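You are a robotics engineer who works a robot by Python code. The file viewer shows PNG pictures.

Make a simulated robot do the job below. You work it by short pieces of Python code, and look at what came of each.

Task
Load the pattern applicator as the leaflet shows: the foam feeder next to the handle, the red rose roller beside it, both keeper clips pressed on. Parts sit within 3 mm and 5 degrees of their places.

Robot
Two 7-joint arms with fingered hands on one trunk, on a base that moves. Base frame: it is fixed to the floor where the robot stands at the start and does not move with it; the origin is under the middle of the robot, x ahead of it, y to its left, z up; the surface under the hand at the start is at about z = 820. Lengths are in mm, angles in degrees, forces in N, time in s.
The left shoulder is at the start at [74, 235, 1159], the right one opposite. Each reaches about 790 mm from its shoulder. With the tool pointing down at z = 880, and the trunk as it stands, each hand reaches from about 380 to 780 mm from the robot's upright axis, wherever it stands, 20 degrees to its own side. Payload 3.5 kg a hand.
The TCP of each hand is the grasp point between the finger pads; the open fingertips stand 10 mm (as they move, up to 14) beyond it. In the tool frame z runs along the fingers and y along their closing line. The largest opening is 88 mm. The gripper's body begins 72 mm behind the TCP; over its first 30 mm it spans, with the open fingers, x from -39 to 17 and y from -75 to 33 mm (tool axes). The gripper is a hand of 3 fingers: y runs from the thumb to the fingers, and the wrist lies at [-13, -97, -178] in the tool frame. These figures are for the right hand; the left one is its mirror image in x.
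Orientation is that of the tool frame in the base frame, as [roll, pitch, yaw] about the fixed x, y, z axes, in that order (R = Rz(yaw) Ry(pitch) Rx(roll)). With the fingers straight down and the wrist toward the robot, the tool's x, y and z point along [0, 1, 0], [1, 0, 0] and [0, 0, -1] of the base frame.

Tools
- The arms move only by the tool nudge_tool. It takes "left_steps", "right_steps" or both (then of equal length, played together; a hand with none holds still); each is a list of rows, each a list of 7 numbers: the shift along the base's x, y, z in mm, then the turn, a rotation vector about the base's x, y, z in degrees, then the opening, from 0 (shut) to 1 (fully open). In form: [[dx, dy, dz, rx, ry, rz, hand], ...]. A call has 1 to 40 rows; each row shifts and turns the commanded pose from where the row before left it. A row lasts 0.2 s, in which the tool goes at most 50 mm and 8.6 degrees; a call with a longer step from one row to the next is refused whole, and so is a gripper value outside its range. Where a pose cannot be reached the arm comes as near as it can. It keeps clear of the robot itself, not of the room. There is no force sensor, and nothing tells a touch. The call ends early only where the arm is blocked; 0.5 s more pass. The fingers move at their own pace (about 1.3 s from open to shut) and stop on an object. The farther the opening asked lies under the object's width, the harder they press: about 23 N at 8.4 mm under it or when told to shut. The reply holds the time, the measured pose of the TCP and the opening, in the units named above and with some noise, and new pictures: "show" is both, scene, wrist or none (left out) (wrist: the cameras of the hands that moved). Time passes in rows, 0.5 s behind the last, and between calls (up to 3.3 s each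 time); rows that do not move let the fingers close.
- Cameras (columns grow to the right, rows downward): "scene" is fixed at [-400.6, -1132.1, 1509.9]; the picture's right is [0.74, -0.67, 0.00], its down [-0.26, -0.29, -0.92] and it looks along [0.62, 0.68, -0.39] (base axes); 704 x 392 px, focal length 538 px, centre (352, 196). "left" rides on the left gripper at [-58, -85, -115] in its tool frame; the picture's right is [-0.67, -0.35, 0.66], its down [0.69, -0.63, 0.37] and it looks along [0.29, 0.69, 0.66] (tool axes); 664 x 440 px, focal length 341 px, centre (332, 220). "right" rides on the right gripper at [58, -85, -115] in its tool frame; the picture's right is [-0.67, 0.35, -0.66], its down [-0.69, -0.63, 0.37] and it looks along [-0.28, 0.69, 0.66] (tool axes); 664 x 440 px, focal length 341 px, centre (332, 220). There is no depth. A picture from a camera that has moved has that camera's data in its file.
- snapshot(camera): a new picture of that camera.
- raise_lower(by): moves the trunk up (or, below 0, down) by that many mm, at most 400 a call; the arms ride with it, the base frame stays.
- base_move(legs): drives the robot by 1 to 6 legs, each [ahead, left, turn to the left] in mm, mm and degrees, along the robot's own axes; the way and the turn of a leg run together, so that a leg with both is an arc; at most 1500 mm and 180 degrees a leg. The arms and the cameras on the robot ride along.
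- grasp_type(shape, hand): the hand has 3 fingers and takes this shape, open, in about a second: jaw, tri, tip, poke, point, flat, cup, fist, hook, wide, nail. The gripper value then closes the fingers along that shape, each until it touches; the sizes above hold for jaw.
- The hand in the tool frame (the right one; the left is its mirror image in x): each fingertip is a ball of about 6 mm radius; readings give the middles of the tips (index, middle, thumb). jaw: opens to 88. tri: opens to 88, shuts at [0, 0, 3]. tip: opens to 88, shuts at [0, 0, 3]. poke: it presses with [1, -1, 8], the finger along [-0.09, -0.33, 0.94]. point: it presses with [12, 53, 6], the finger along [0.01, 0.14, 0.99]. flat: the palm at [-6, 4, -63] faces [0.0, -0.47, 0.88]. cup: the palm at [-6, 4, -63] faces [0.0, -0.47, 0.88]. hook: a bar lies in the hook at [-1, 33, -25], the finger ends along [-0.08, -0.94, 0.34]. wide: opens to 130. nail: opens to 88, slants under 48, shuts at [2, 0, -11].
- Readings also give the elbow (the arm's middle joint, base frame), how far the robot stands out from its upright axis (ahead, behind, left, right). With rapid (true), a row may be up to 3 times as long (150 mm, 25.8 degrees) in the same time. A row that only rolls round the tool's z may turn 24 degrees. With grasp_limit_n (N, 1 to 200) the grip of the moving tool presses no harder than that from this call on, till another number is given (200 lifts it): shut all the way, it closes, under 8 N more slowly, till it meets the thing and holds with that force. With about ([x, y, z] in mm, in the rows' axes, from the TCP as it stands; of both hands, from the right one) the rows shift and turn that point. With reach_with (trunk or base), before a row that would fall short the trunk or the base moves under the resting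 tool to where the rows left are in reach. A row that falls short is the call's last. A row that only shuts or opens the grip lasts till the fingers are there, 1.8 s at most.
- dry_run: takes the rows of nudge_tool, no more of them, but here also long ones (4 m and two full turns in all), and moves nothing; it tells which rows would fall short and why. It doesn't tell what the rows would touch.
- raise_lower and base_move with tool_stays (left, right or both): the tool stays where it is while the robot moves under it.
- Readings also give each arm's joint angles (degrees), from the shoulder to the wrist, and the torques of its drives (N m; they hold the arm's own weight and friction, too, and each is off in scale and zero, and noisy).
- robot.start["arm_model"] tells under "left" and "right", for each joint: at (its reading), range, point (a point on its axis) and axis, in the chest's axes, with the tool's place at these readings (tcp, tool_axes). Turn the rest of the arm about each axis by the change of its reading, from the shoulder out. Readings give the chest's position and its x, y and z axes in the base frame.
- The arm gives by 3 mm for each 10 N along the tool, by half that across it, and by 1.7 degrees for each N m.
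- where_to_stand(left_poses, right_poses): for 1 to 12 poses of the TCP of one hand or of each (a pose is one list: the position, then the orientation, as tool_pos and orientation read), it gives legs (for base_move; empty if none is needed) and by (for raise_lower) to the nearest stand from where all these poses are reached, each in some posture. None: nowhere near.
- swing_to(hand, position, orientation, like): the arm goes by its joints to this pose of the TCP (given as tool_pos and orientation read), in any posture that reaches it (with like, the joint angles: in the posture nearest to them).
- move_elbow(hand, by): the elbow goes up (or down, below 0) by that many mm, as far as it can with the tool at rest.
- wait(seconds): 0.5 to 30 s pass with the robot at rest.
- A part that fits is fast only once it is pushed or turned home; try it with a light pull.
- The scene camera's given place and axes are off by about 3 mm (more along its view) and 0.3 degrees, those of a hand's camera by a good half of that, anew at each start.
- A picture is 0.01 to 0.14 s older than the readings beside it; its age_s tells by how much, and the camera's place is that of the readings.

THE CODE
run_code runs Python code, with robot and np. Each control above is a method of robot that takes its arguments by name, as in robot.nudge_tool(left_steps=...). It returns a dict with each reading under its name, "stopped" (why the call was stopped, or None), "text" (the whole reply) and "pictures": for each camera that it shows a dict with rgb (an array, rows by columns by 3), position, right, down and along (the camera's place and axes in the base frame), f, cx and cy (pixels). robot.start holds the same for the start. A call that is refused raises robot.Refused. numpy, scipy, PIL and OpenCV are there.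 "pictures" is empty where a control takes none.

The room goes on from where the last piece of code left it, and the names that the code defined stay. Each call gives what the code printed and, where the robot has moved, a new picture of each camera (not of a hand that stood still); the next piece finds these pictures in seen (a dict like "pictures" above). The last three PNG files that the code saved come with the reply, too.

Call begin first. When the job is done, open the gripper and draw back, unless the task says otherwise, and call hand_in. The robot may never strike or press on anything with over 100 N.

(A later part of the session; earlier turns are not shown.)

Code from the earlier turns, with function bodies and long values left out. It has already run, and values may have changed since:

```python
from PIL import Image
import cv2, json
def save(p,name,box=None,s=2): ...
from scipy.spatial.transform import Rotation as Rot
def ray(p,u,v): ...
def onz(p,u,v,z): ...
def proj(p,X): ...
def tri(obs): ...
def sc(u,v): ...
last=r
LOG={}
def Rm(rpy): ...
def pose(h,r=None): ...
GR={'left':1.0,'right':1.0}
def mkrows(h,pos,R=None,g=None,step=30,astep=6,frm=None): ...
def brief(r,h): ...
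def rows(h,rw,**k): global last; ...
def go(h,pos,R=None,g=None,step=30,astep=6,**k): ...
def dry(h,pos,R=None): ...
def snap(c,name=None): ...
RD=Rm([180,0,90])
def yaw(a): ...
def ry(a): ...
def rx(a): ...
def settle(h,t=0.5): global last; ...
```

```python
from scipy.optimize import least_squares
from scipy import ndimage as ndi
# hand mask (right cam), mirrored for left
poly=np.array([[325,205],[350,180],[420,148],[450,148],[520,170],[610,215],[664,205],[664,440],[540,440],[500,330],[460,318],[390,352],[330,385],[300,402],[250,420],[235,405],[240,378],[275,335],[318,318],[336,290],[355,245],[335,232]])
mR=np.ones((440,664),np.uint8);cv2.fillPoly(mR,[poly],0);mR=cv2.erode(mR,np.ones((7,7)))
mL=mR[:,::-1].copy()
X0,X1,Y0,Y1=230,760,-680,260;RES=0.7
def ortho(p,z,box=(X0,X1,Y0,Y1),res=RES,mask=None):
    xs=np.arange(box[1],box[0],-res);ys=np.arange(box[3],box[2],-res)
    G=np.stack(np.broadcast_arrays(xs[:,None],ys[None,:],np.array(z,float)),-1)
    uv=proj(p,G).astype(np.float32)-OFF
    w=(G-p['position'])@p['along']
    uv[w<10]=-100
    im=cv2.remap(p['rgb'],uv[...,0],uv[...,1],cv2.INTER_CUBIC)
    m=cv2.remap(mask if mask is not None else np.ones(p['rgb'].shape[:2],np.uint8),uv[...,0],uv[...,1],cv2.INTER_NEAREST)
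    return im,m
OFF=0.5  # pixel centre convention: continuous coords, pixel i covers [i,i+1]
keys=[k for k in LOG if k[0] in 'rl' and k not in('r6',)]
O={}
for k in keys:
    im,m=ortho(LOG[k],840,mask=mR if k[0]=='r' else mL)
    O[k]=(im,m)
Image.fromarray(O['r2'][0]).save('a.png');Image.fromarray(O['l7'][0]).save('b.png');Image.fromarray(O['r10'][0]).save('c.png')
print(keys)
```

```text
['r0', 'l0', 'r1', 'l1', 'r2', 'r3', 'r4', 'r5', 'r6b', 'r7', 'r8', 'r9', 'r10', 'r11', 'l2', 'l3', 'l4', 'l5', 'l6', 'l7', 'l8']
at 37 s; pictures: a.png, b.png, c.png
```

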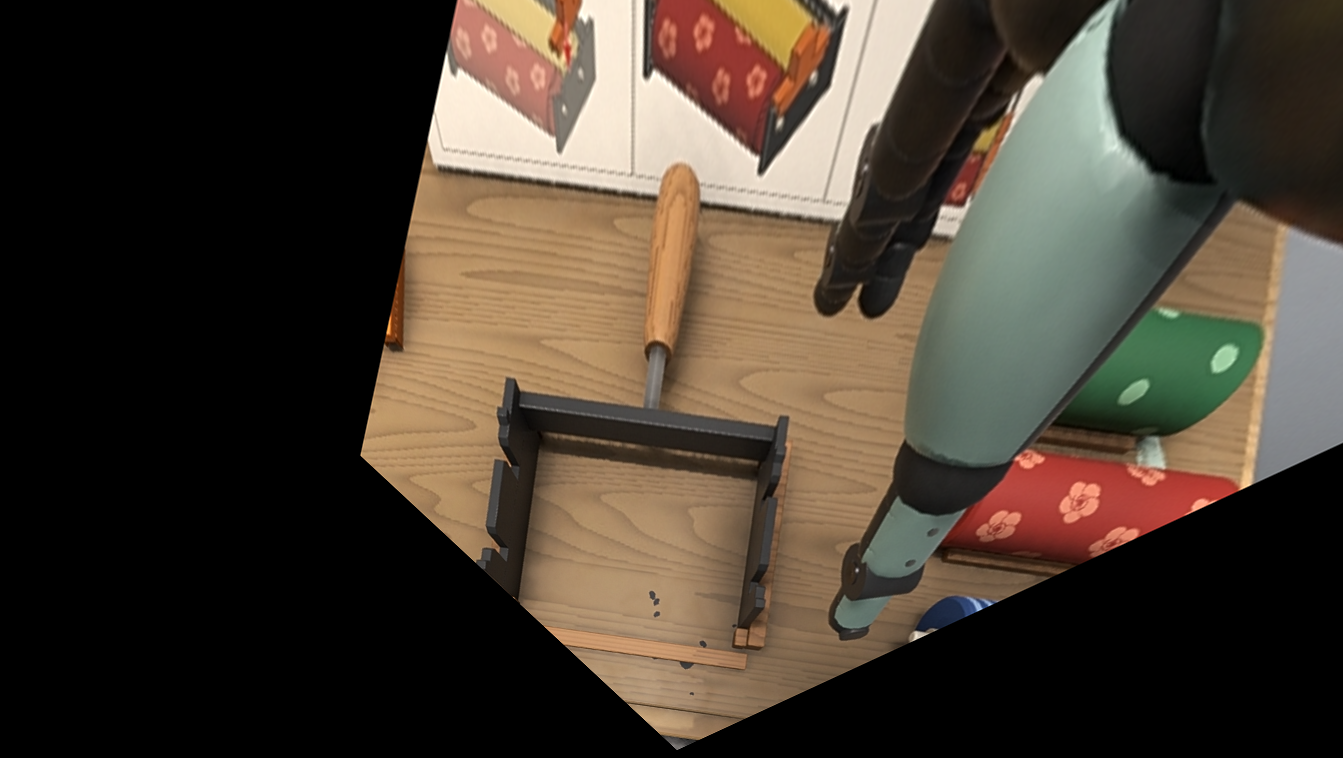

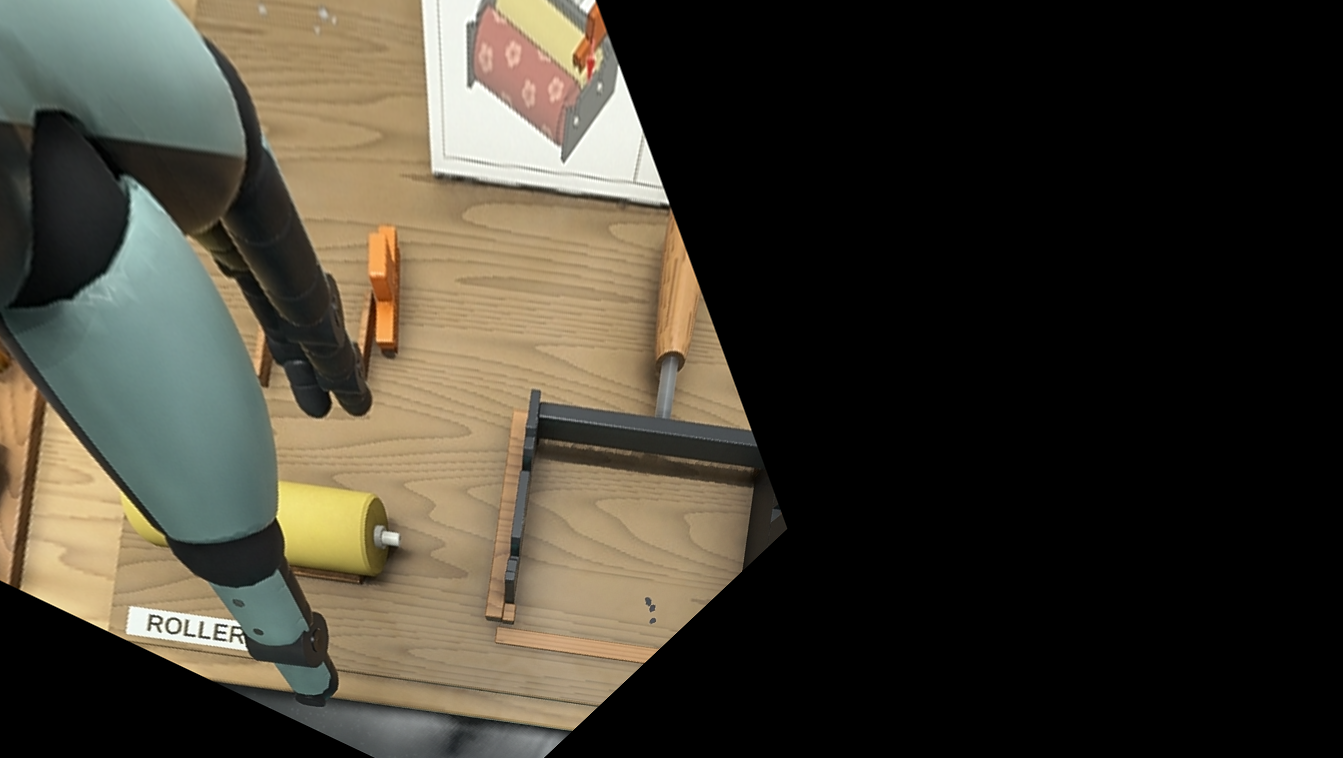

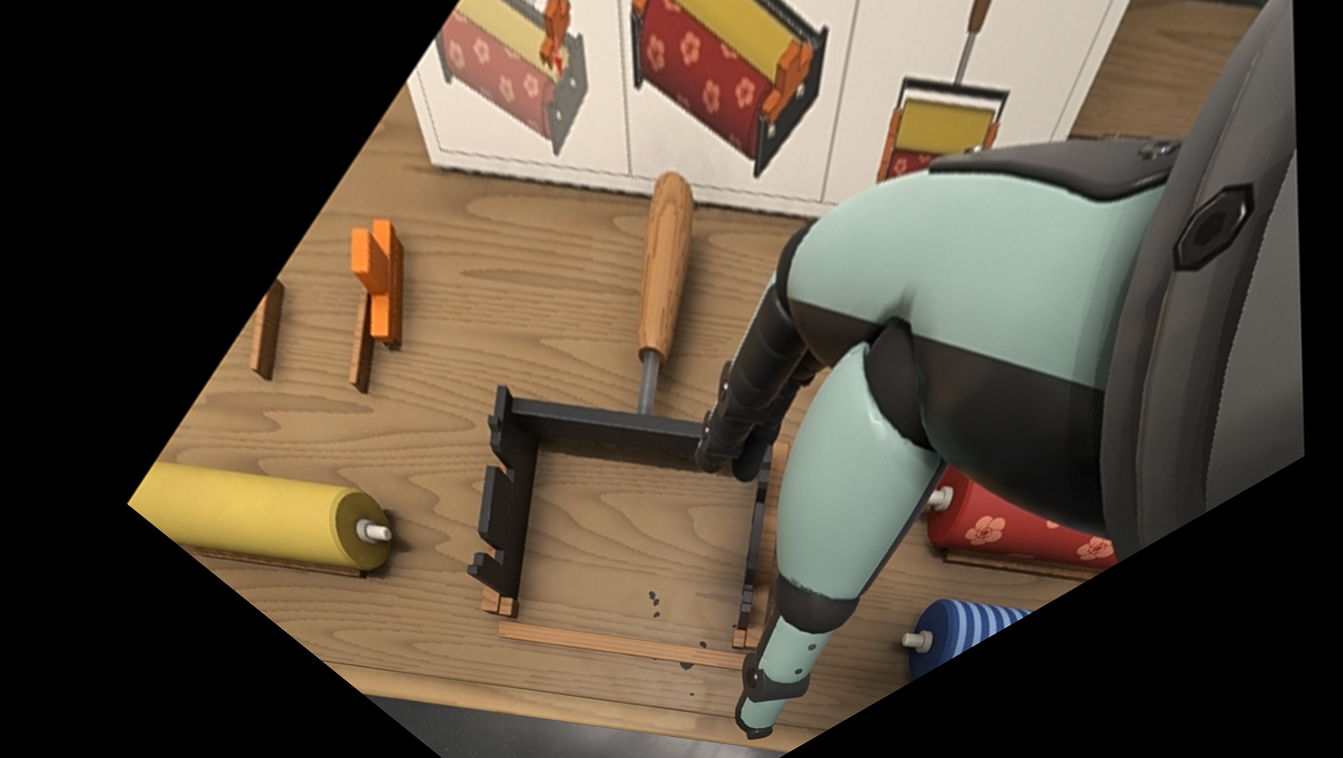

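```python
def hp(im):
    g=cv2.cvtColor(im,cv2.COLOR_RGB2GRAY).astype(np.float32)
    return (cv2.GaussianBlur(g,(0,0),1.0)-cv2.GaussianBlur(g,(0,0),6))/(cv2.GaussianBlur(g,(0,0),6)+20)
def woodmask(im):
    hsv=cv2.cvtColor(cv2.GaussianBlur(im,(0,0),1),cv2.COLOR_RGB2HSV)
    return ((hsv[...,0]>9)&(hsv[...,0]<26)&(hsv[...,1]<150)&(hsv[...,1]>30)&(hsv[...,2]>70)).astype(np.uint8)
def planeimg(p,org,e1,e2,n1,n2,res,mask):
    G=org+np.arange(n1)[:,None,None]*res*e1+np.arange(n2)[None,:,None]*res*e2
    uv=proj(p,G).astype(np.float32)-OFF
    uv[((G-p['position'])@p['along'])<10]=-100
    return cv2.remap(p['rgb'],uv[...,0],uv[...,1],cv2.INTER_CUBIC),cv2.remap(mask,uv[...,0],uv[...,1],cv2.INTER_NEAREST)
def matchplane(pics,org,e1,e2,n1,n2,res,valid,H=20,SR=12,step=22,pairs=None,thr=0.75):
    D={}
    for k,p in pics.items():
        im,m=planeimg(p,org,e1,e2,n1,n2,res,mR if k[0]=='r' else mL)
        m=m*valid(im)
        mm=cv2.erode(cv2.morphologyEx(m,cv2.MORPH_CLOSE,np.ones((13,13))),np.ones((2*H+5,2*H+5)),borderValue=0)
        D[k]=(hp(im),mm)
    out=[];ks=list(pics)
    for ia,a in enumerate(ks):
        for b in ks[ia+1:]:
            if pairs and not pairs(a,b): continue
            both=D[a][1]&D[b][1]
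            for i in range(H+SR,n1-H-SR,step):
                for j in range(H+SR,n2-H-SR,step):
                    if not both[i,j]: continue
                    T=D[a][0][i-H:i+H+1,j-H:j+H+1];W=D[b][0][i-H-SR:i+H+SR+1,j-H-SR:j+H+SR+1]
                    c=cv2.matchTemplate(W,T,cv2.TM_CCOEFF_NORMED)
                    y,x=np.unravel_index(c.argmax(),c.shape)
                    if c[y,x]<thr or min(y,x)<1 or max(y,x)>=2*SR: continue
                    g=np.array([c[y+1,x]-c[y-1,x],c[y,x+1]-c[y,x-1]])/2
                    xy=(c[y+1,x+1]+c[y-1,x-1]-c[y+1,x-1]-c[y-1,x+1])/4
                    Hs=np.array([[c[y+1,x]+c[y-1,x]-2*c[y,x],xy],[xy,c[y,x+1]+c[y,x-1]-2*c[y,x]]])
                    if np.linalg.eigvalsh(-Hs)[0]<0.012: continue
                    d=-np.linalg.solve(Hs,g)
                    if abs(d).max()>1: continue
                    Xa=org+i*res*e1+j*res*e2
                    Xb=org+(i+y-SR+d[0])*res*e1+(j+x-SR+d[1])*res*e2
                    out.append((a,b,proj(pics[a],Xa),proj(pics[b],Xb)))
    return out
pics={k:LOG[k] for k in keys}
xs=X1-np.arange(757)*RES;ys=Y1-np.arange(1342)*RES
XX,YY=np.meshgrid(xs,ys,indexing='ij')
boardm=((XX-0.11*YY>300)&(YY+0.11*XX<195)&(YY+0.11*XX>-560)).astype(np.uint8)
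M1=matchplane(pics,np.array([X1,Y1,840.]),np.array([-1.,0,0]),np.array([0,-1.,0]),757,1342,RES,lambda im:woodmask(im)*boardm)
print(len(M1))
# leaflet plane
A_=tri([(LOG['r0'],20+58/3,112/3),(LOG['r4'],427/2,137/2),(LOG['r5'],512/2,103/2)]);B_=tri([(LOG['r0'],20+835/3,978/3),(LOG['r7'],607/2,300/2),(LOG['r8'],528/2,197/2)])
C_=tri([(LOG['r1'],510,125),(LOG['r2'],603,128),(LOG['r3'],638,172),(LOG['r4'],1257/2,389/2)])
print(A_,B_,C_)
```

```text
6743
(array([653.9, -39.5, 833.2]), [array([ 0.6, -0.2]), array([-0.8,  1.2]), array([ 0.6, -0.8])]) (array([ 595.8, -457.1,  834. ]), [array([ 0.1, -0.1]), array([0.2, 0.1]), array([-0.3, -0. ])]) (array([ 748.9, -480.7, 1095.7]), [array([ 1. , -0.7]), array([-0.3, -0.5]), array([-0.3, -0.6]), array([-0.5,  1.9])])
at 37 s; pictures: none, as the robot has not moved
```

```python
M1=matchplane(pics,np.array([X1,Y1,832.]),np.array([-1.,0,0]),np.array([0,-1.,0]),757,1342,RES,lambda im:woodmask(im)*boardm,step=34,thr=0.8)
a0,b0,c0=A_[0],B_[0],C_[0]
e2=(b0-a0)/np.linalg.norm(b0-a0);e1=(c0-b0)-((c0-b0)@e2)*e2;e1/=np.linalg.norm(e1)
M2=matchplane(pics,a0,e1,e2,430,600,0.7,lambda im:np.ones(im.shape[:2],np.uint8),step=40,thr=0.88)
print(len(M1),len(M2))
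nL=np.cross(e1,e2)
def camR(p): return np.stack([p['right'],p['down'],p['along']],1)
def orth(R):
    U,s,V=np.linalg.svd(R);return U@V
def corr(p,he,dv=np.zeros(6)):
    R=orth(camR(p));o=p['position']+R@he[:3]+dv[:3]
    R=Rot.from_rotvec(dv[3:],degrees=True).as_matrix()@R@Rot.from_rotvec(he[3:6],degrees=True).as_matrix()
    q=dict(p);q['position']=o;q['right'],q['down'],q['along']=R[:,0],R[:,1],R[:,2];return q
def group(M,n=25):
    G={}
    for a,b,ua,ub in M: G.setdefault((a,b),[]).append(np.r_[ua,ub])
    rng=np.random.default_rng(0)
    return {k:np.array(v)[rng.permutation(len(v))[:n]] for k,v in G.items() if len(v)>=4}
G1,G2=group(M1),group(M2,12)
def hit(q,uv,n,d0):
    d=q['along']+np.outer((uv[:,0]-q['cx'])/q['f'],q['right'])+np.outer((uv[:,1]-q['cy'])/q['f'],q['down'])
    t=(d0-q['position']@n)/(d@n);return q['position']+d*t[:,None]
def unpack(x):
    he={'r':x[:6],'l':x[6:12]}
    return {k:corr(LOG[k],he[k[0]],x[16+6*i:22+6*i]) for i,k in enumerate(keys)}
def res(x):
    Q=unpack(x);out=[]
    n2=nL+x[14]*e1/300+x[15]*e2/300;d2=a0@n2+x[13]
    for G,n,d0 in ((G1,np.array([0,0,1.]),832+x[12]),(G2,n2,d2)):
        for (a,b),U in G.items():
            out.append((proj(Q[b],hit(Q[a],U[:,:2],n,d0))-U[:,2:]).ravel()/0.5)
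    out.append(x[:12]/np.tile([2,2,2,.2,.2,.2],2))
    out.append((x[16:].reshape(-1,6)/[.2,.2,.2,.04,.04,.04]).ravel())
    return np.concatenate(out)
def rho(z):
    n=12+6*len(keys);r=np.empty((3,len(z)));r[0]=np.log1p(z);r[1]=1/(1+z);r[2]=-1/(1+z)**2
    r[0,-n:]=z[-n:];r[1,-n:]=1;r[2,-n:]=0;return r
import time;t=time.time()
s=least_squares(res,np.zeros(16+6*len(keys)),loss='soft_l1',max_nfev=8)
s=least_squares(res,s.x,loss=rho,max_nfev=10)
np.set_printoptions(precision=2,suppress=True)
print(time.time()-t,s.x[:16],np.median(abs(s.fun))*.5)
for i,k in enumerate(keys): print(k,s.x[16+6*i:22+6*i])
```

```text
3348 1489
17.432643175125122 [ 0.04  0.98 -4.42 -0.08 -0.04  0.07 -1.84  0.42  0.27  0.12 -0.08  0.07
 -0.15 -6.19  3.5  -0.2 ] 0.06721532983954148
r0 [ 0.14  0.22  0.16  0.01 -0.06 -0.08]
l0 [-0.23  0.14  0.35  0.01 -0.01 -0.02]
r1 [-0.62 -0.18 -0.1  -0.01  0.04 -0.06]
l1 [-0.16 -0.47 -0.05 -0.12  0.02 -0.02]
r2 [ 0.04  0.08  0.2  -0.01 -0.   -0.01]
r3 [ 0.15  0.35 -0.46 -0.04  0.02  0.06]
r4 [-0.42 -0.87 -0.08  0.02  0.1  -0.08]
r5 [-0.03  0.43  0.14  0.08 -0.02 -0.02]
r6b [ 0.04  0.45  0.4   0.08 -0.02  0.05]
r7 [ 0.53 -0.2  -0.69 -0.1   0.08  0.06]
r8 [-0.23 -0.11 -0.06 -0.06  0.03  0.03]
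r9 [-0.41 -0.34  0.35 -0.04 -0.01 -0.03]
r10 [ 0.21 -0.15 -0.34  0.01  0.03 -0.04]
r11 [ 0.49  0.46  0.27  0.04 -0.1   0.14]
l2 [-0.63  0.02 -0.11  0.04  0.08 -0.01]
l3 [ 0.19  0.3   0.05  0.06 -0.05 -0.01]
l4 [-0.02 -0.27 -0.32 -0.05  0.05 -0.05]
l5 [-0.2   0.23 -0.12  0.03  0.05 -0.01]
l6 [ 0.68  0.49  0.13  0.06 -0.09  0.05]
l7 [ 0.06 -0.15  0.53 -0.04 -0.07  0.01]
l8 [ 0.4  -0.42 -0.25 -0.01 -0.    0.05]
at 37 s; pictures: none, as the robot has not moved
```

```python
HE={'r':s.x[:6].copy(),'l':s.x[6:12].copy()};ZB=832+s.x[12]
Q=unpack(s.x)
def T(*obs): 
    X,e=tri([(Q[k],u,v) for k,u,v in obs]);print(np.round(X,1),np.abs(e).max());return X
# coordinates are continuous (pixel i covers i..i+1)
r2=lambda u,v:('r2',u/4,60+v/4); r3=lambda u,v:('r3',u/3,40+v/3); h=lambda k,u,v:(k,u/2,v/2)
T(r2(643,91),r3(765,342),h('r4',311,377),h('r5',307,164),h('l8',812,341))
T(r2(1176,718),h('r5',485,564),h('r6b',584,391),h('r9',424,179))
T(r2(184,226),r3(535,492),h('r10',358,301))
T(r2(417,157),r3(651,417),h('r5',162,154),h('r10',434,257))
```

```text
[ 452.9 -110.2  885.5] 1.7
[ 432.9 -278.   880.4] 0.9
[366.6 -96.6 883.1] 1.3
[ 407.6 -101.8  881.2] 0.8
at 37 s; pictures: none, as the robot has not moved
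```

```python
from PIL import ImageDraw
FA=-7.2; FO=np.array([385.,-186.,0])
def FX(u,v,z,FA_=None):
    a=np.radians(FA); u=np.asarray(u,float);v=np.asarray(v,float);z=np.asarray(z,float)
    u,v,z=np.broadcast_arrays(u,v,z)
    return np.stack([FO[0]+u*np.cos(a)-v*np.sin(a),FO[1]+u*np.sin(a)+v*np.cos(a),z],-1)
def toF(X):
    a=np.radians(FA);d=np.asarray(X,float)-FO
    return np.stack([d[...,0]*np.cos(a)+d[...,1]*np.sin(a),-d[...,0]*np.sin(a)+d[...,1]*np.cos(a),d[...,2]],-1)
def rect(p,fn,ar,br,s=8,gam=0.6,label='',grid=10):
    # columns: a from ar[0] to ar[1]; rows: b from br[0] to br[1]
    na=int(abs(ar[1]-ar[0])*s);nb=int(abs(br[1]-br[0])*s)
    a=ar[0]+np.sign(ar[1]-ar[0])*(np.arange(na)+.5)/s;b=br[0]+np.sign(br[1]-br[0])*(np.arange(nb)+.5)/s
    A,B=np.meshgrid(a,b);uv=(proj(p,fn(A,B))-OFF).astype(np.float32)
    im=cv2.remap(p['rgb'],uv[...,0],uv[...,1],cv2.INTER_CUBIC)
    im=Image.fromarray((255*(im/255.)**gam).astype(np.uint8));d=ImageDraw.Draw(im,'RGBA')
    for t in np.arange(np.ceil(min(ar)/grid)*grid,max(ar),grid):
        x=abs(t-ar[0])*s;d.line([x,0,x,nb],fill=(0,255,255,70));d.text((x+2,0),'%g'%t,fill=(0,0,255,255))
    for t in np.arange(np.ceil(min(br)/grid)*grid,max(br),grid):
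        y=abs(t-br[0])*s;d.line([0,y,na,y],fill=(0,255,255,70));d.text((0,y+1),'%g'%t,fill=(0,0,255,255))
    d.text((na-40,nb-12),label,fill=(255,0,0,255))
    return np.array(im)
def stack(ims,name,ax=0): Image.fromarray(np.concatenate(ims,ax)).save(name)
stack([rect(Q[k],lambda a,b:FX(a,b,882),(-70,80),(98,68),label=k) for k in ['r2','r3','r4','l7','l8']],'a.png')
stack([rect(Q[k],lambda a,b:FX(a,b,882),(-70,80),(-68,-98),label=k) for k in ['r2','r5','r6b','r9','r11']],'b.png')
```

```text
at 37 s; pictures: a.png, b.png
```

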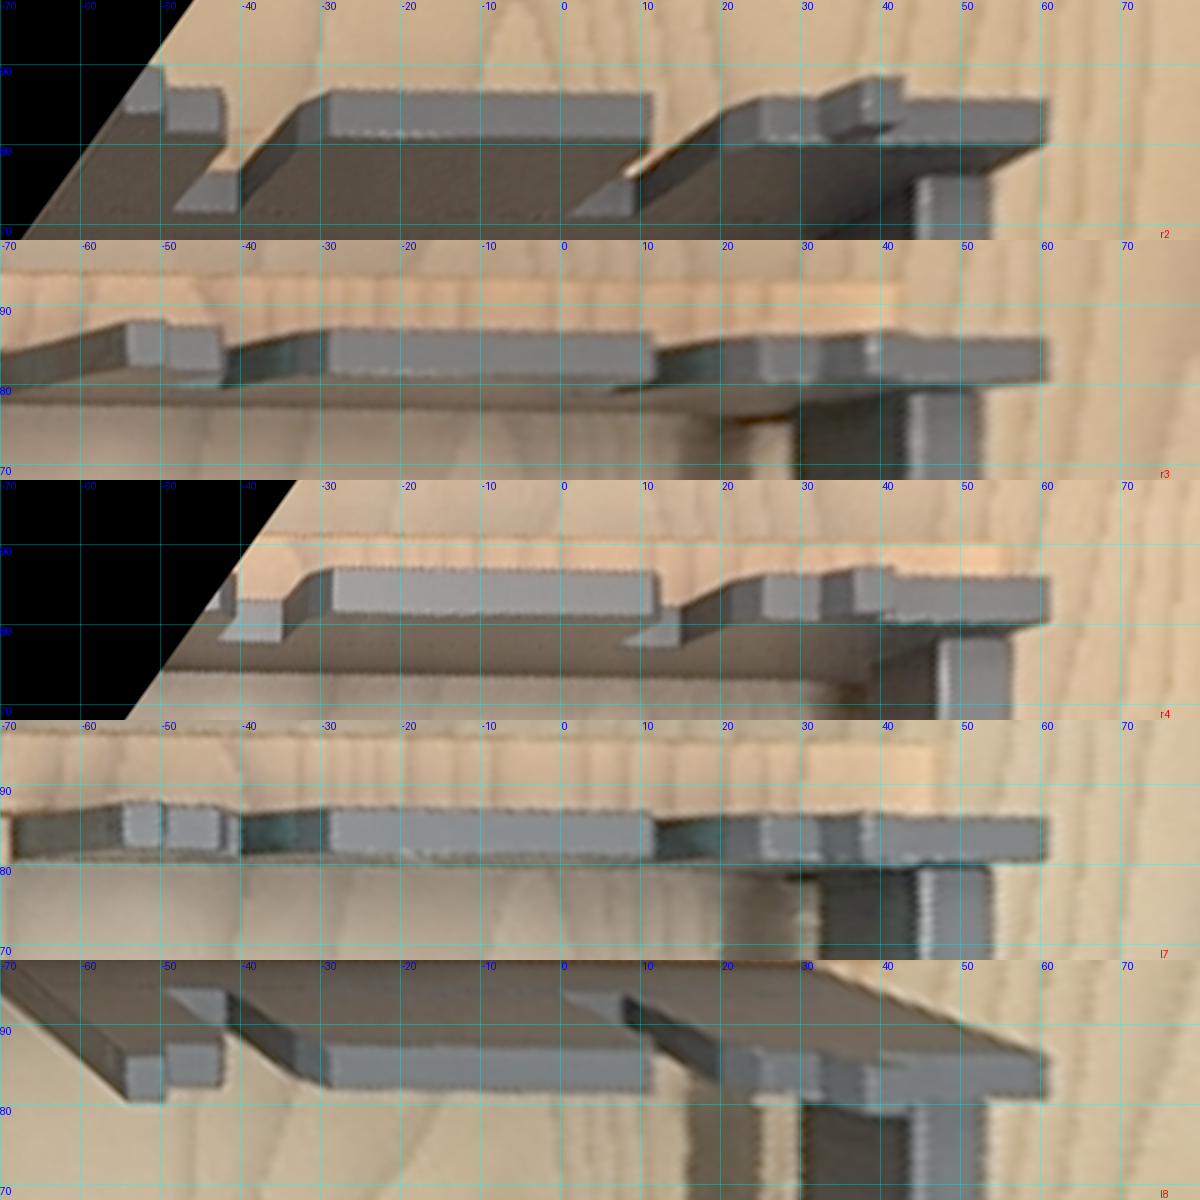

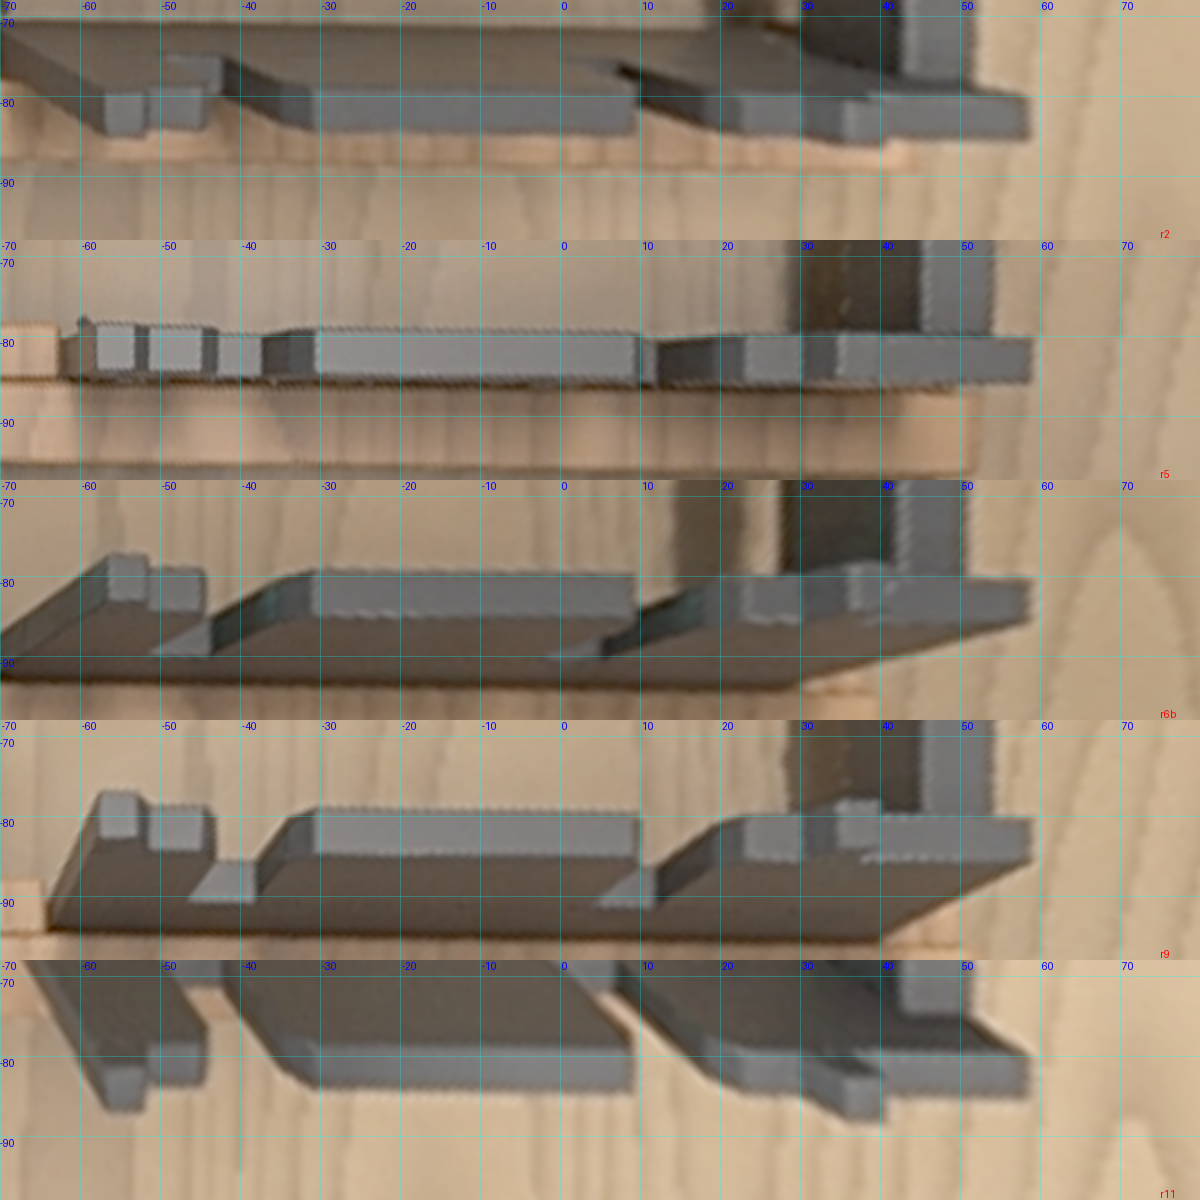

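```python
FO=FX(-9.7,1.05,0);FA=-7.96
print(FO)
stack([rect(Q[k],lambda a,b,v=v:FX(a,v,b),(-60,90),(895,825),s=6,label=k) for k,v in [('r6b',80.2),('r10',80.2),('l8',-80.2)]],'a.png')
stack([rect(Q[k],lambda a,b:FX(b,a,875),(100,-100),(85,45),s=6,label=k) for k in ['r2','r5','r4','l8']],'b.png')
```

```text
[ 375.51 -183.74    0.  ]
at 37 s; pictures: a.png, b.png
```

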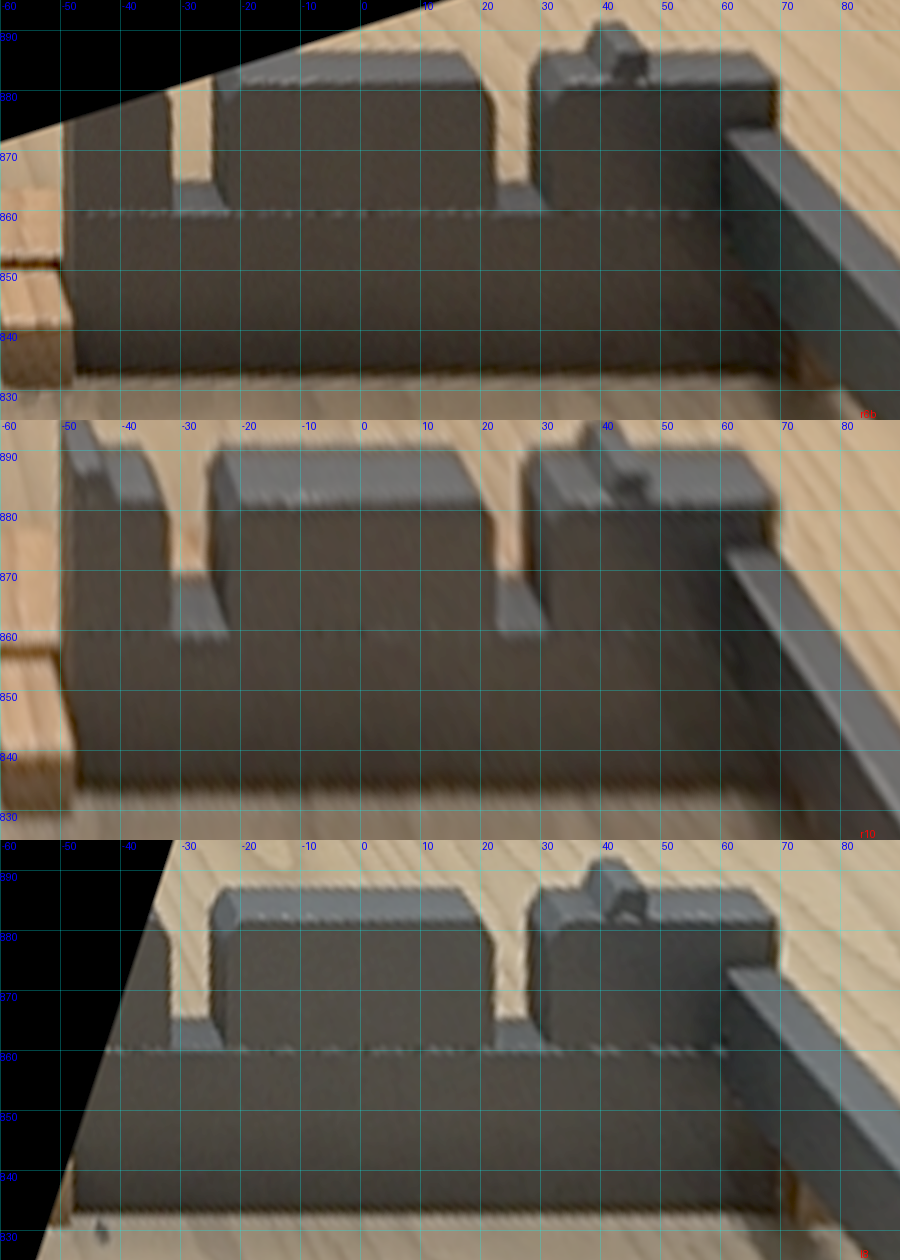

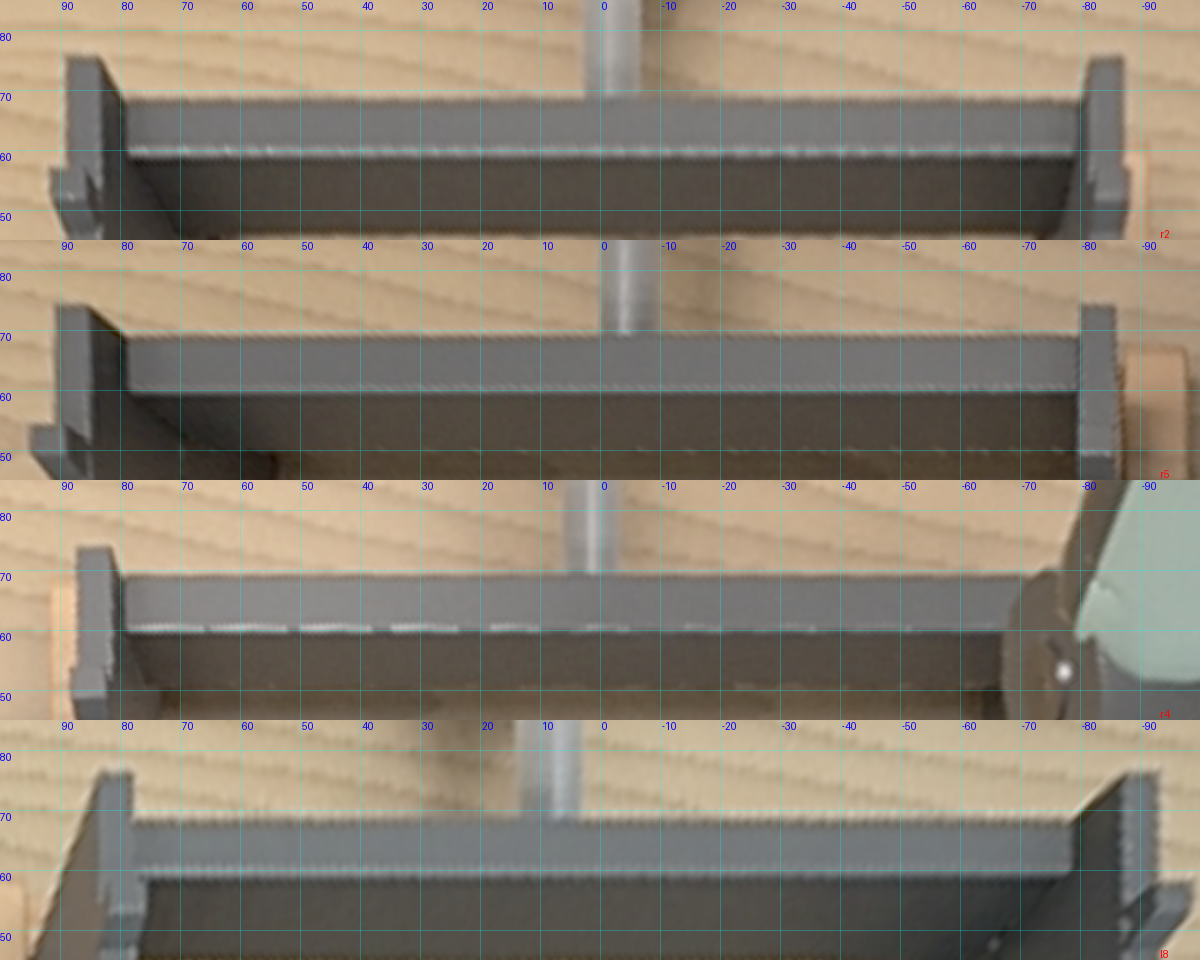

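```python
yR=T(r3(272,285),h('r10',252,226),h('l6',1154,289),h('l7',787,517),h('l8',780,600))
yL=T(h('l4',1103,777),h('l5',840,463),('l1',459,330))
rL=T(h('r7',315,360),h('r9',537,414),h('r11',688,482),h('r10',903,637),('r1',240,318))
X=onz(Q['r8'],390/2,493/2,rL[2]);print(X)
print(toF(yR),toF(yL),toF(rL),toF(X))
```

```text
[377.2 -21.2 857.7] 0.8
[401.8 155.1 860.2] 1.3
[ 398.9 -380.6  862.1] 3.1
[ 373.56 -556.04  862.06]
[-20.88 161.21 857.66] [-20.92 339.18 860.23] [  50.48 -191.73  862.06] [  49.63 -368.98  862.06]
at 37 s; pictures: none, as the robot has not moved
```

```python
def colmask(rgb,c):
    f=rgb.astype(np.float32)+5;R,G,B=f[...,0],f[...,1],f[...,2]
    if c=='y': return ((G/R>0.84)&(B/G<0.62))
    if c=='r': return (G/R<0.42)&(B/R<0.45)&(R>50)
ims=[]
for k in ['l1','l5','l6','r10']:
    ims.append(rect(Q[k],lambda a,b:FX(b,a,858),(350,150),(20,-60),s=5,label=k,gam=1))
stack(ims,'a.png')
ims=[]
for k in ['r7','r8','r9','r1']:
    ims.append(rect(Q[k],lambda a,b:FX(b,a,861),(-180,-380),(90,10),s=5,label=k,gam=1))
stack(ims,'b.png')
for k in ['l1','l5','l6','r10','r7','r8','r9','r1']: print(k,toF(Q[k]['position']))
```

```text
l1 [-130.82  236.52 1207.33]
l5 [-148.91  324.68 1127.88]
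l6 [-156.25  178.93 1103.86]
r10 [-120.99  -74.73 1148.59]
r7 [-101.16 -250.42 1118.09]
r8 [ -88.78 -392.3  1128.44]
r9 [ -87.26 -167.32 1146.4 ]
r1 [-111.03 -104.26 1199.29]
at 37 s; pictures: a.png, b.png
```

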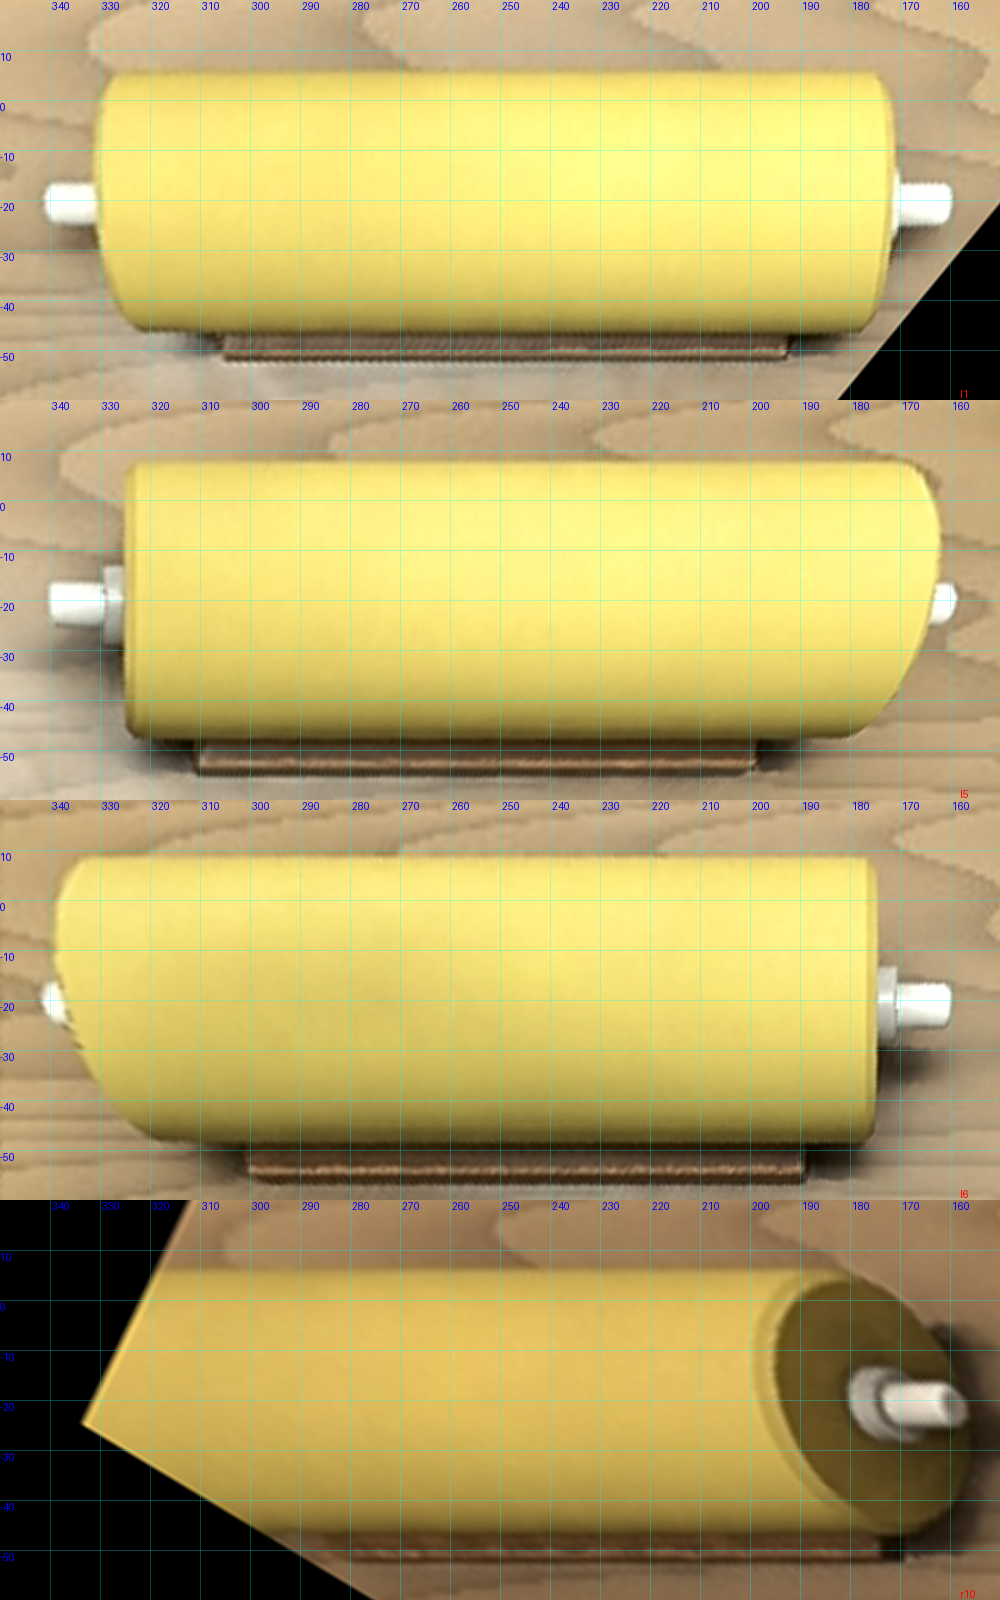

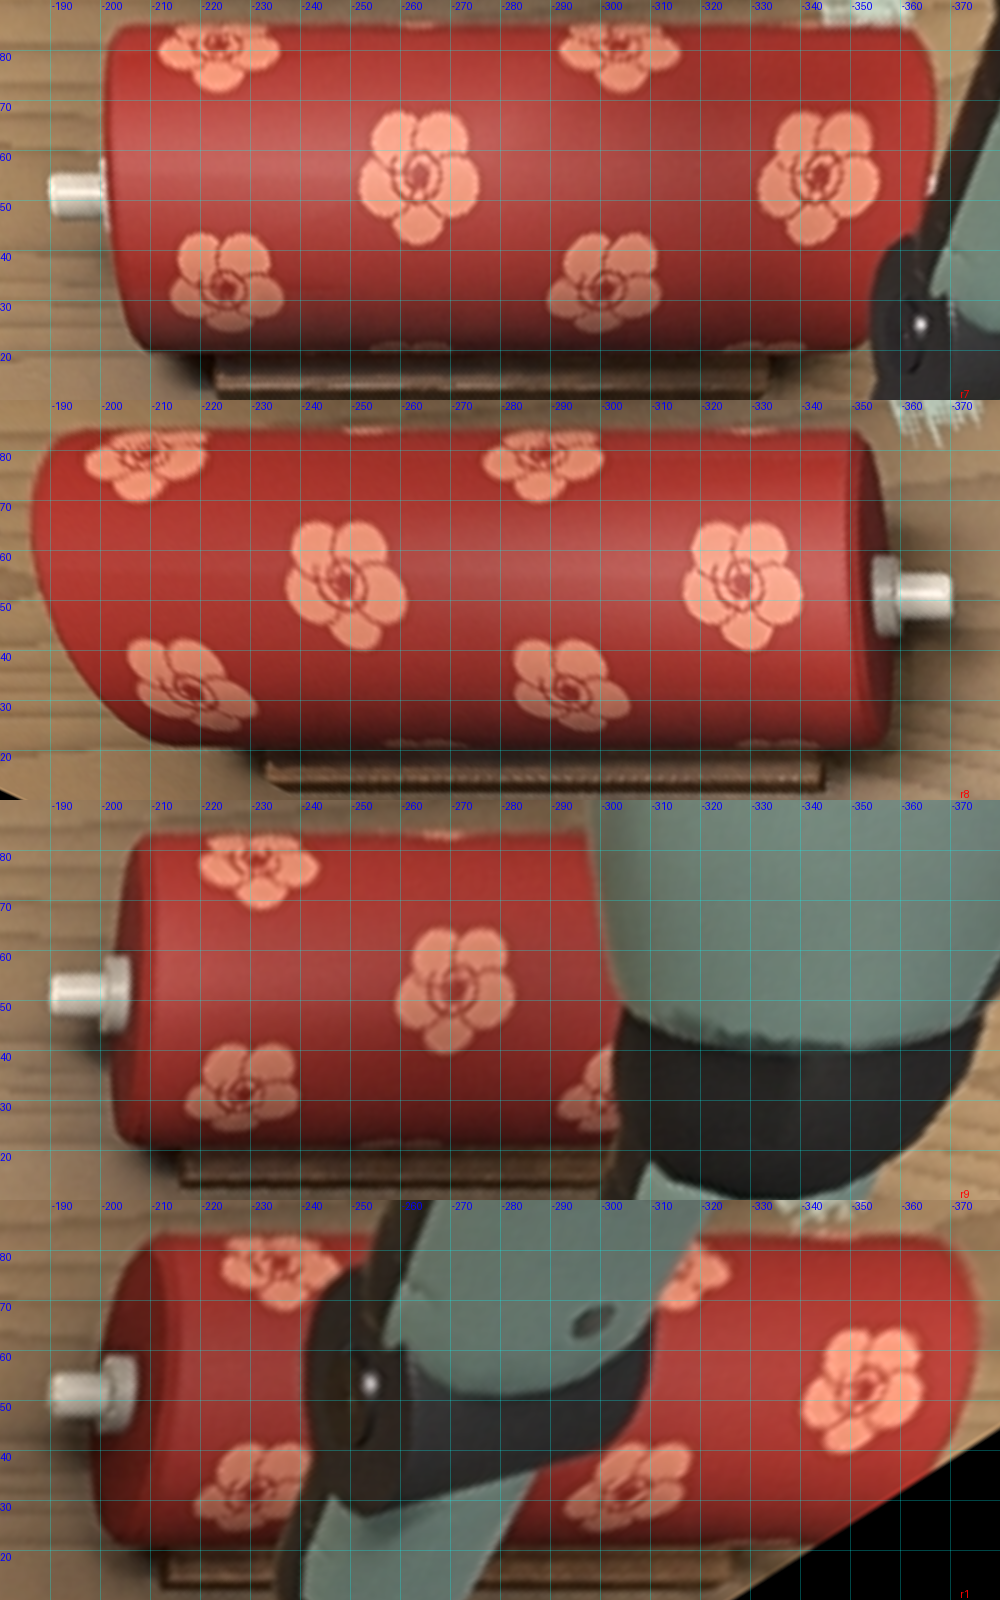

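```python
def RT(th=0,dy=0): return yaw(FA+dy)*ry(-th)*RD
def eul(R): return list(R.as_euler('xyz',degrees=True))
go('left',FX(-20.6,248.7,960),RT(0),g=0.57)
rows('left',[[0,0,0,0,0,0,0.57]]);print(last['left_fingertips'])
rows('left',[[0,0,0,0,0,0,0.68]]);print(last['left_fingertips'])
rows('left',[[0,0,0,0,0,0,0.85]]);print(last['left_fingertips'])
path=[(FX(-20.6,248.7,862),RT(0)),(FX(-20.6,248.7,960),RT(0)),(FX(26.9,0,950),RT(35)),(FX(26.9,0,866),RT(35))]
def pathrows(h,path,g=None,step=30,astep=6):
    frm=pose(h);rw=[]
    for p,R in path:
        rw+=mkrows(h,p,R,g,step,astep,frm);frm=(np.array(p,float),R)
    return rw
print(robot.dry_run(left_steps=pathrows('left',path))['text'])
print(last['text'])
```

```text
left pos [390.0, 66.7, 959.5] ori [-179.9, 0.2, 81.7] gap 44.6 stopped None
left pos [389.5, 66.6, 959.4] ori [-180.0, -0.1, 81.6] gap 49.7 stopped None
[[-5.5, 31.0, 3.9], [8.6, 31.1, 2.7], [0.4, -31.6, 2.7]]
left pos [390.3, 66.1, 958.1] ori [-180.0, -0.1, 81.6] gap 60.8 stopped None
[[-5.8, 34.2, 4.2], [9.1, 34.7, 2.9], [0.1, -36.0, 3.0]]
left pos [390.3, 66.1, 958.0] ori [-180.0, -0.1, 81.6] gap 76.7 stopped None
[[-4.7, 42.6, 4.1], [8.8, 43.5, 3.4], [0.2, -43.7, 2.8]]
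every row is in reach
left fingertips at the last pose, as now bent (base frame): [[438.0, -199.0, 890.0], [439.0, -185.0, 890.0], [368.0, -184.0, 841.0]]
t: 39.8
left_tool_pos: [390.3, 66.1, 958.0]
left_orientation: [-180.0, -0.1, 81.6]
left_finger_gap: 76.7
left_shape: jaw
left_fingertips: [[-4.7, 42.6, 4.1], [8.8, 43.5, 3.4], [0.2, -43.7, 2.8]]
left_joint angles: [70.9, 41.5, -52.1, 109.1, 77.7, -107.7, 98.1]
left_joint torques: [12.89, 2.9, 5.34, 0.4, -0.36, -0.05, 0.02]
left_elbow: [201.0, 356.3, 1074.3]
right_tool_pos: [329.2, -380.6, 1020.9]
right_orientation: [-179.8, -0.2, 89.7]
right_finger_gap: 87.7
right_shape: jaw
right_fingertips: [[4.9, 48.8, 1.7], [-8.6, 50.6, 2.8], [0.4, -50.0, 0.7]]
right_joint angles: [63.0, 105.8, -54.3, 120.7, 95.9, -61.1, 60.0]
right_joint torques: [6.12, 7.28, 6.23, -1.09, -0.14, 0.2, 0.1]
right_elbow: [-25.0, -523.3, 1235.4]
left joints allow a turn about the tool's z of: [140.0, -50.0]
trunk travel left (down, up): [-225.0, 230.0]
robot x, y, heading: [-139.0, 0.3, 0.1]
stands out: [594.0, 251.0, 423.0, 599.0]
chest position: [-124.9, -1.3, 1147.9]
chest axes: [[0.9898, -0.0021, -0.1425], [0.0022, 1.0, 0.001], [0.1425, -0.0014, 0.9898]]
at 40 s; pictures: scene, left
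```

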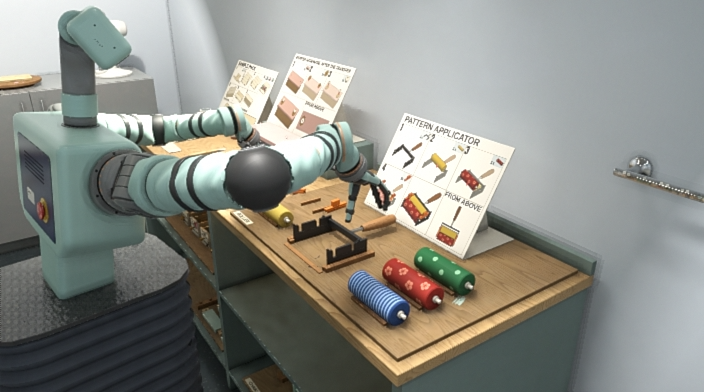

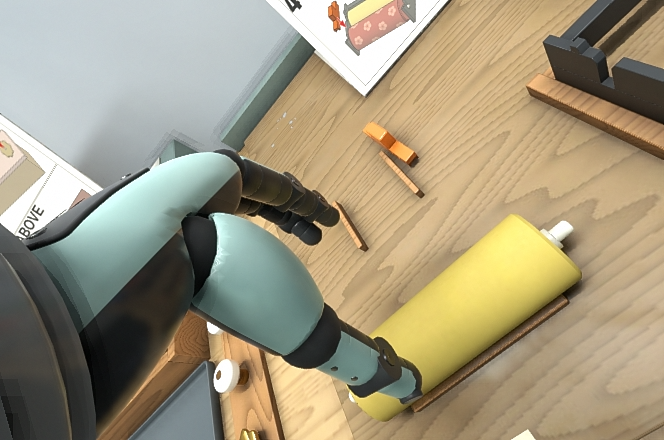

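```python
def err(h,pos,R):
    p,Rc=pose(h);return np.array(pos)-p,(R*Rc.inv()).as_rotvec(degrees=True)
def fine(h,pos,R,n=3,tol=0.5,atol=0.25,**k):
    for i in range(n):
        e,a=err(h,pos,R)
        if abs(e).max()<tol and abs(a).max()<atol: break
        rows(h,[list(map(float,list(e)+list(a)+[GR[h]])),[0,0,0,0,0,0,GR[h]]],**k)
    e,a=err(h,pos,R);print('err',e,a)
go('left',FX(-20.6,248.7,895),RT(0),step=20); fine('left',FX(-20.6,248.7,895),RT(0))
go('left',FX(-20.6,248.7,859),RT(0),step=12); fine('left',FX(-20.6,248.7,859),RT(0))
```

```text
left pos [389.2, 64.5, 895.4] ori [-179.9, -0.1, 82.2] gap 76.5 stopped None
left pos [389.9, 64.6, 895.3] ori [179.7, 0.1, 82.2] gap 76.5 stopped None
left pos [389.6, 66.0, 896.6] ori [179.8, 0.1, 82.2] gap 76.5 stopped None
left pos [388.8, 65.6, 894.1] ori [-179.5, 0.3, 81.6] gap 76.5 stopped None
err [ 0.75 -0.19  0.9 ] [ 0.23 -0.54  0.44]
left pos [389.1, 64.0, 859.7] ori [179.9, -0.4, 82.1] gap 76.5 stopped None
left pos [389.9, 65.5, 858.8] ori [179.8, 0.1, 82.1] gap 76.5 stopped None
err [-0.35 -0.09  0.2 ] [ 0.13  0.18 -0.06]
at 45 s; pictures: scene, left
```

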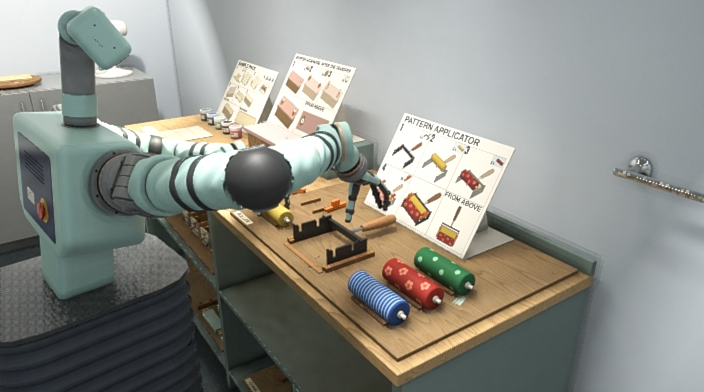

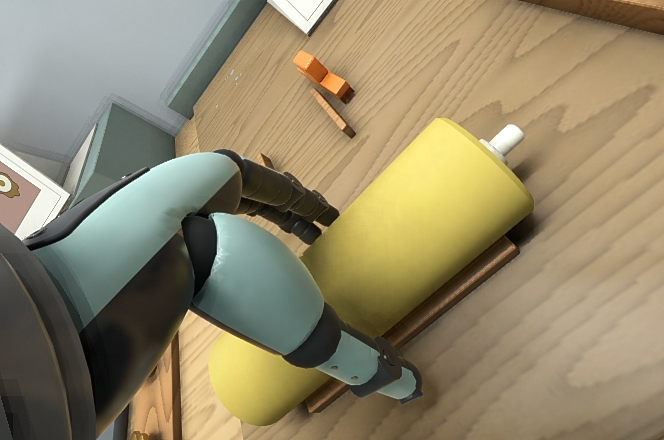

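```python
LOG['l9']=seen['left']
rows('left',[[0,0,0,0,0,0,0.62]])
rows('left',[[0,0,0,0,0,0,0.0],[0,0,0,0,0,0,0.0]],grasp_limit_n=18);print(last['left_fingertips'])
snap('left','l10');PL10=pose('left')
rows('left',[[0,0,5,0,0,0,0]]*2+[[0,0,12,0,0,0,0]]*4);print(last['left_fingertips'])
save(LOG['l10'],'a.png')
```

```text
left pos [389.8, 65.1, 858.9] ori [179.8, 0.2, 82.1] gap 55.1 stopped None
left pos [390.0, 65.1, 858.7] ori [179.8, 0.1, 82.1] gap 42.3 stopped None
[[-5.1, 27.9, 2.5], [10.0, 28.9, 3.1], [1.0, -27.6, 2.2]]
left pos [390.1, 65.5, 918.3] ori [179.8, 0.2, 82.1] gap 41.5 stopped None
[[-5.1, 27.9, 2.5], [8.8, 27.6, 2.8], [1.0, -27.6, 2.2]]
at 50 s; pictures: scene, left, a.png
```

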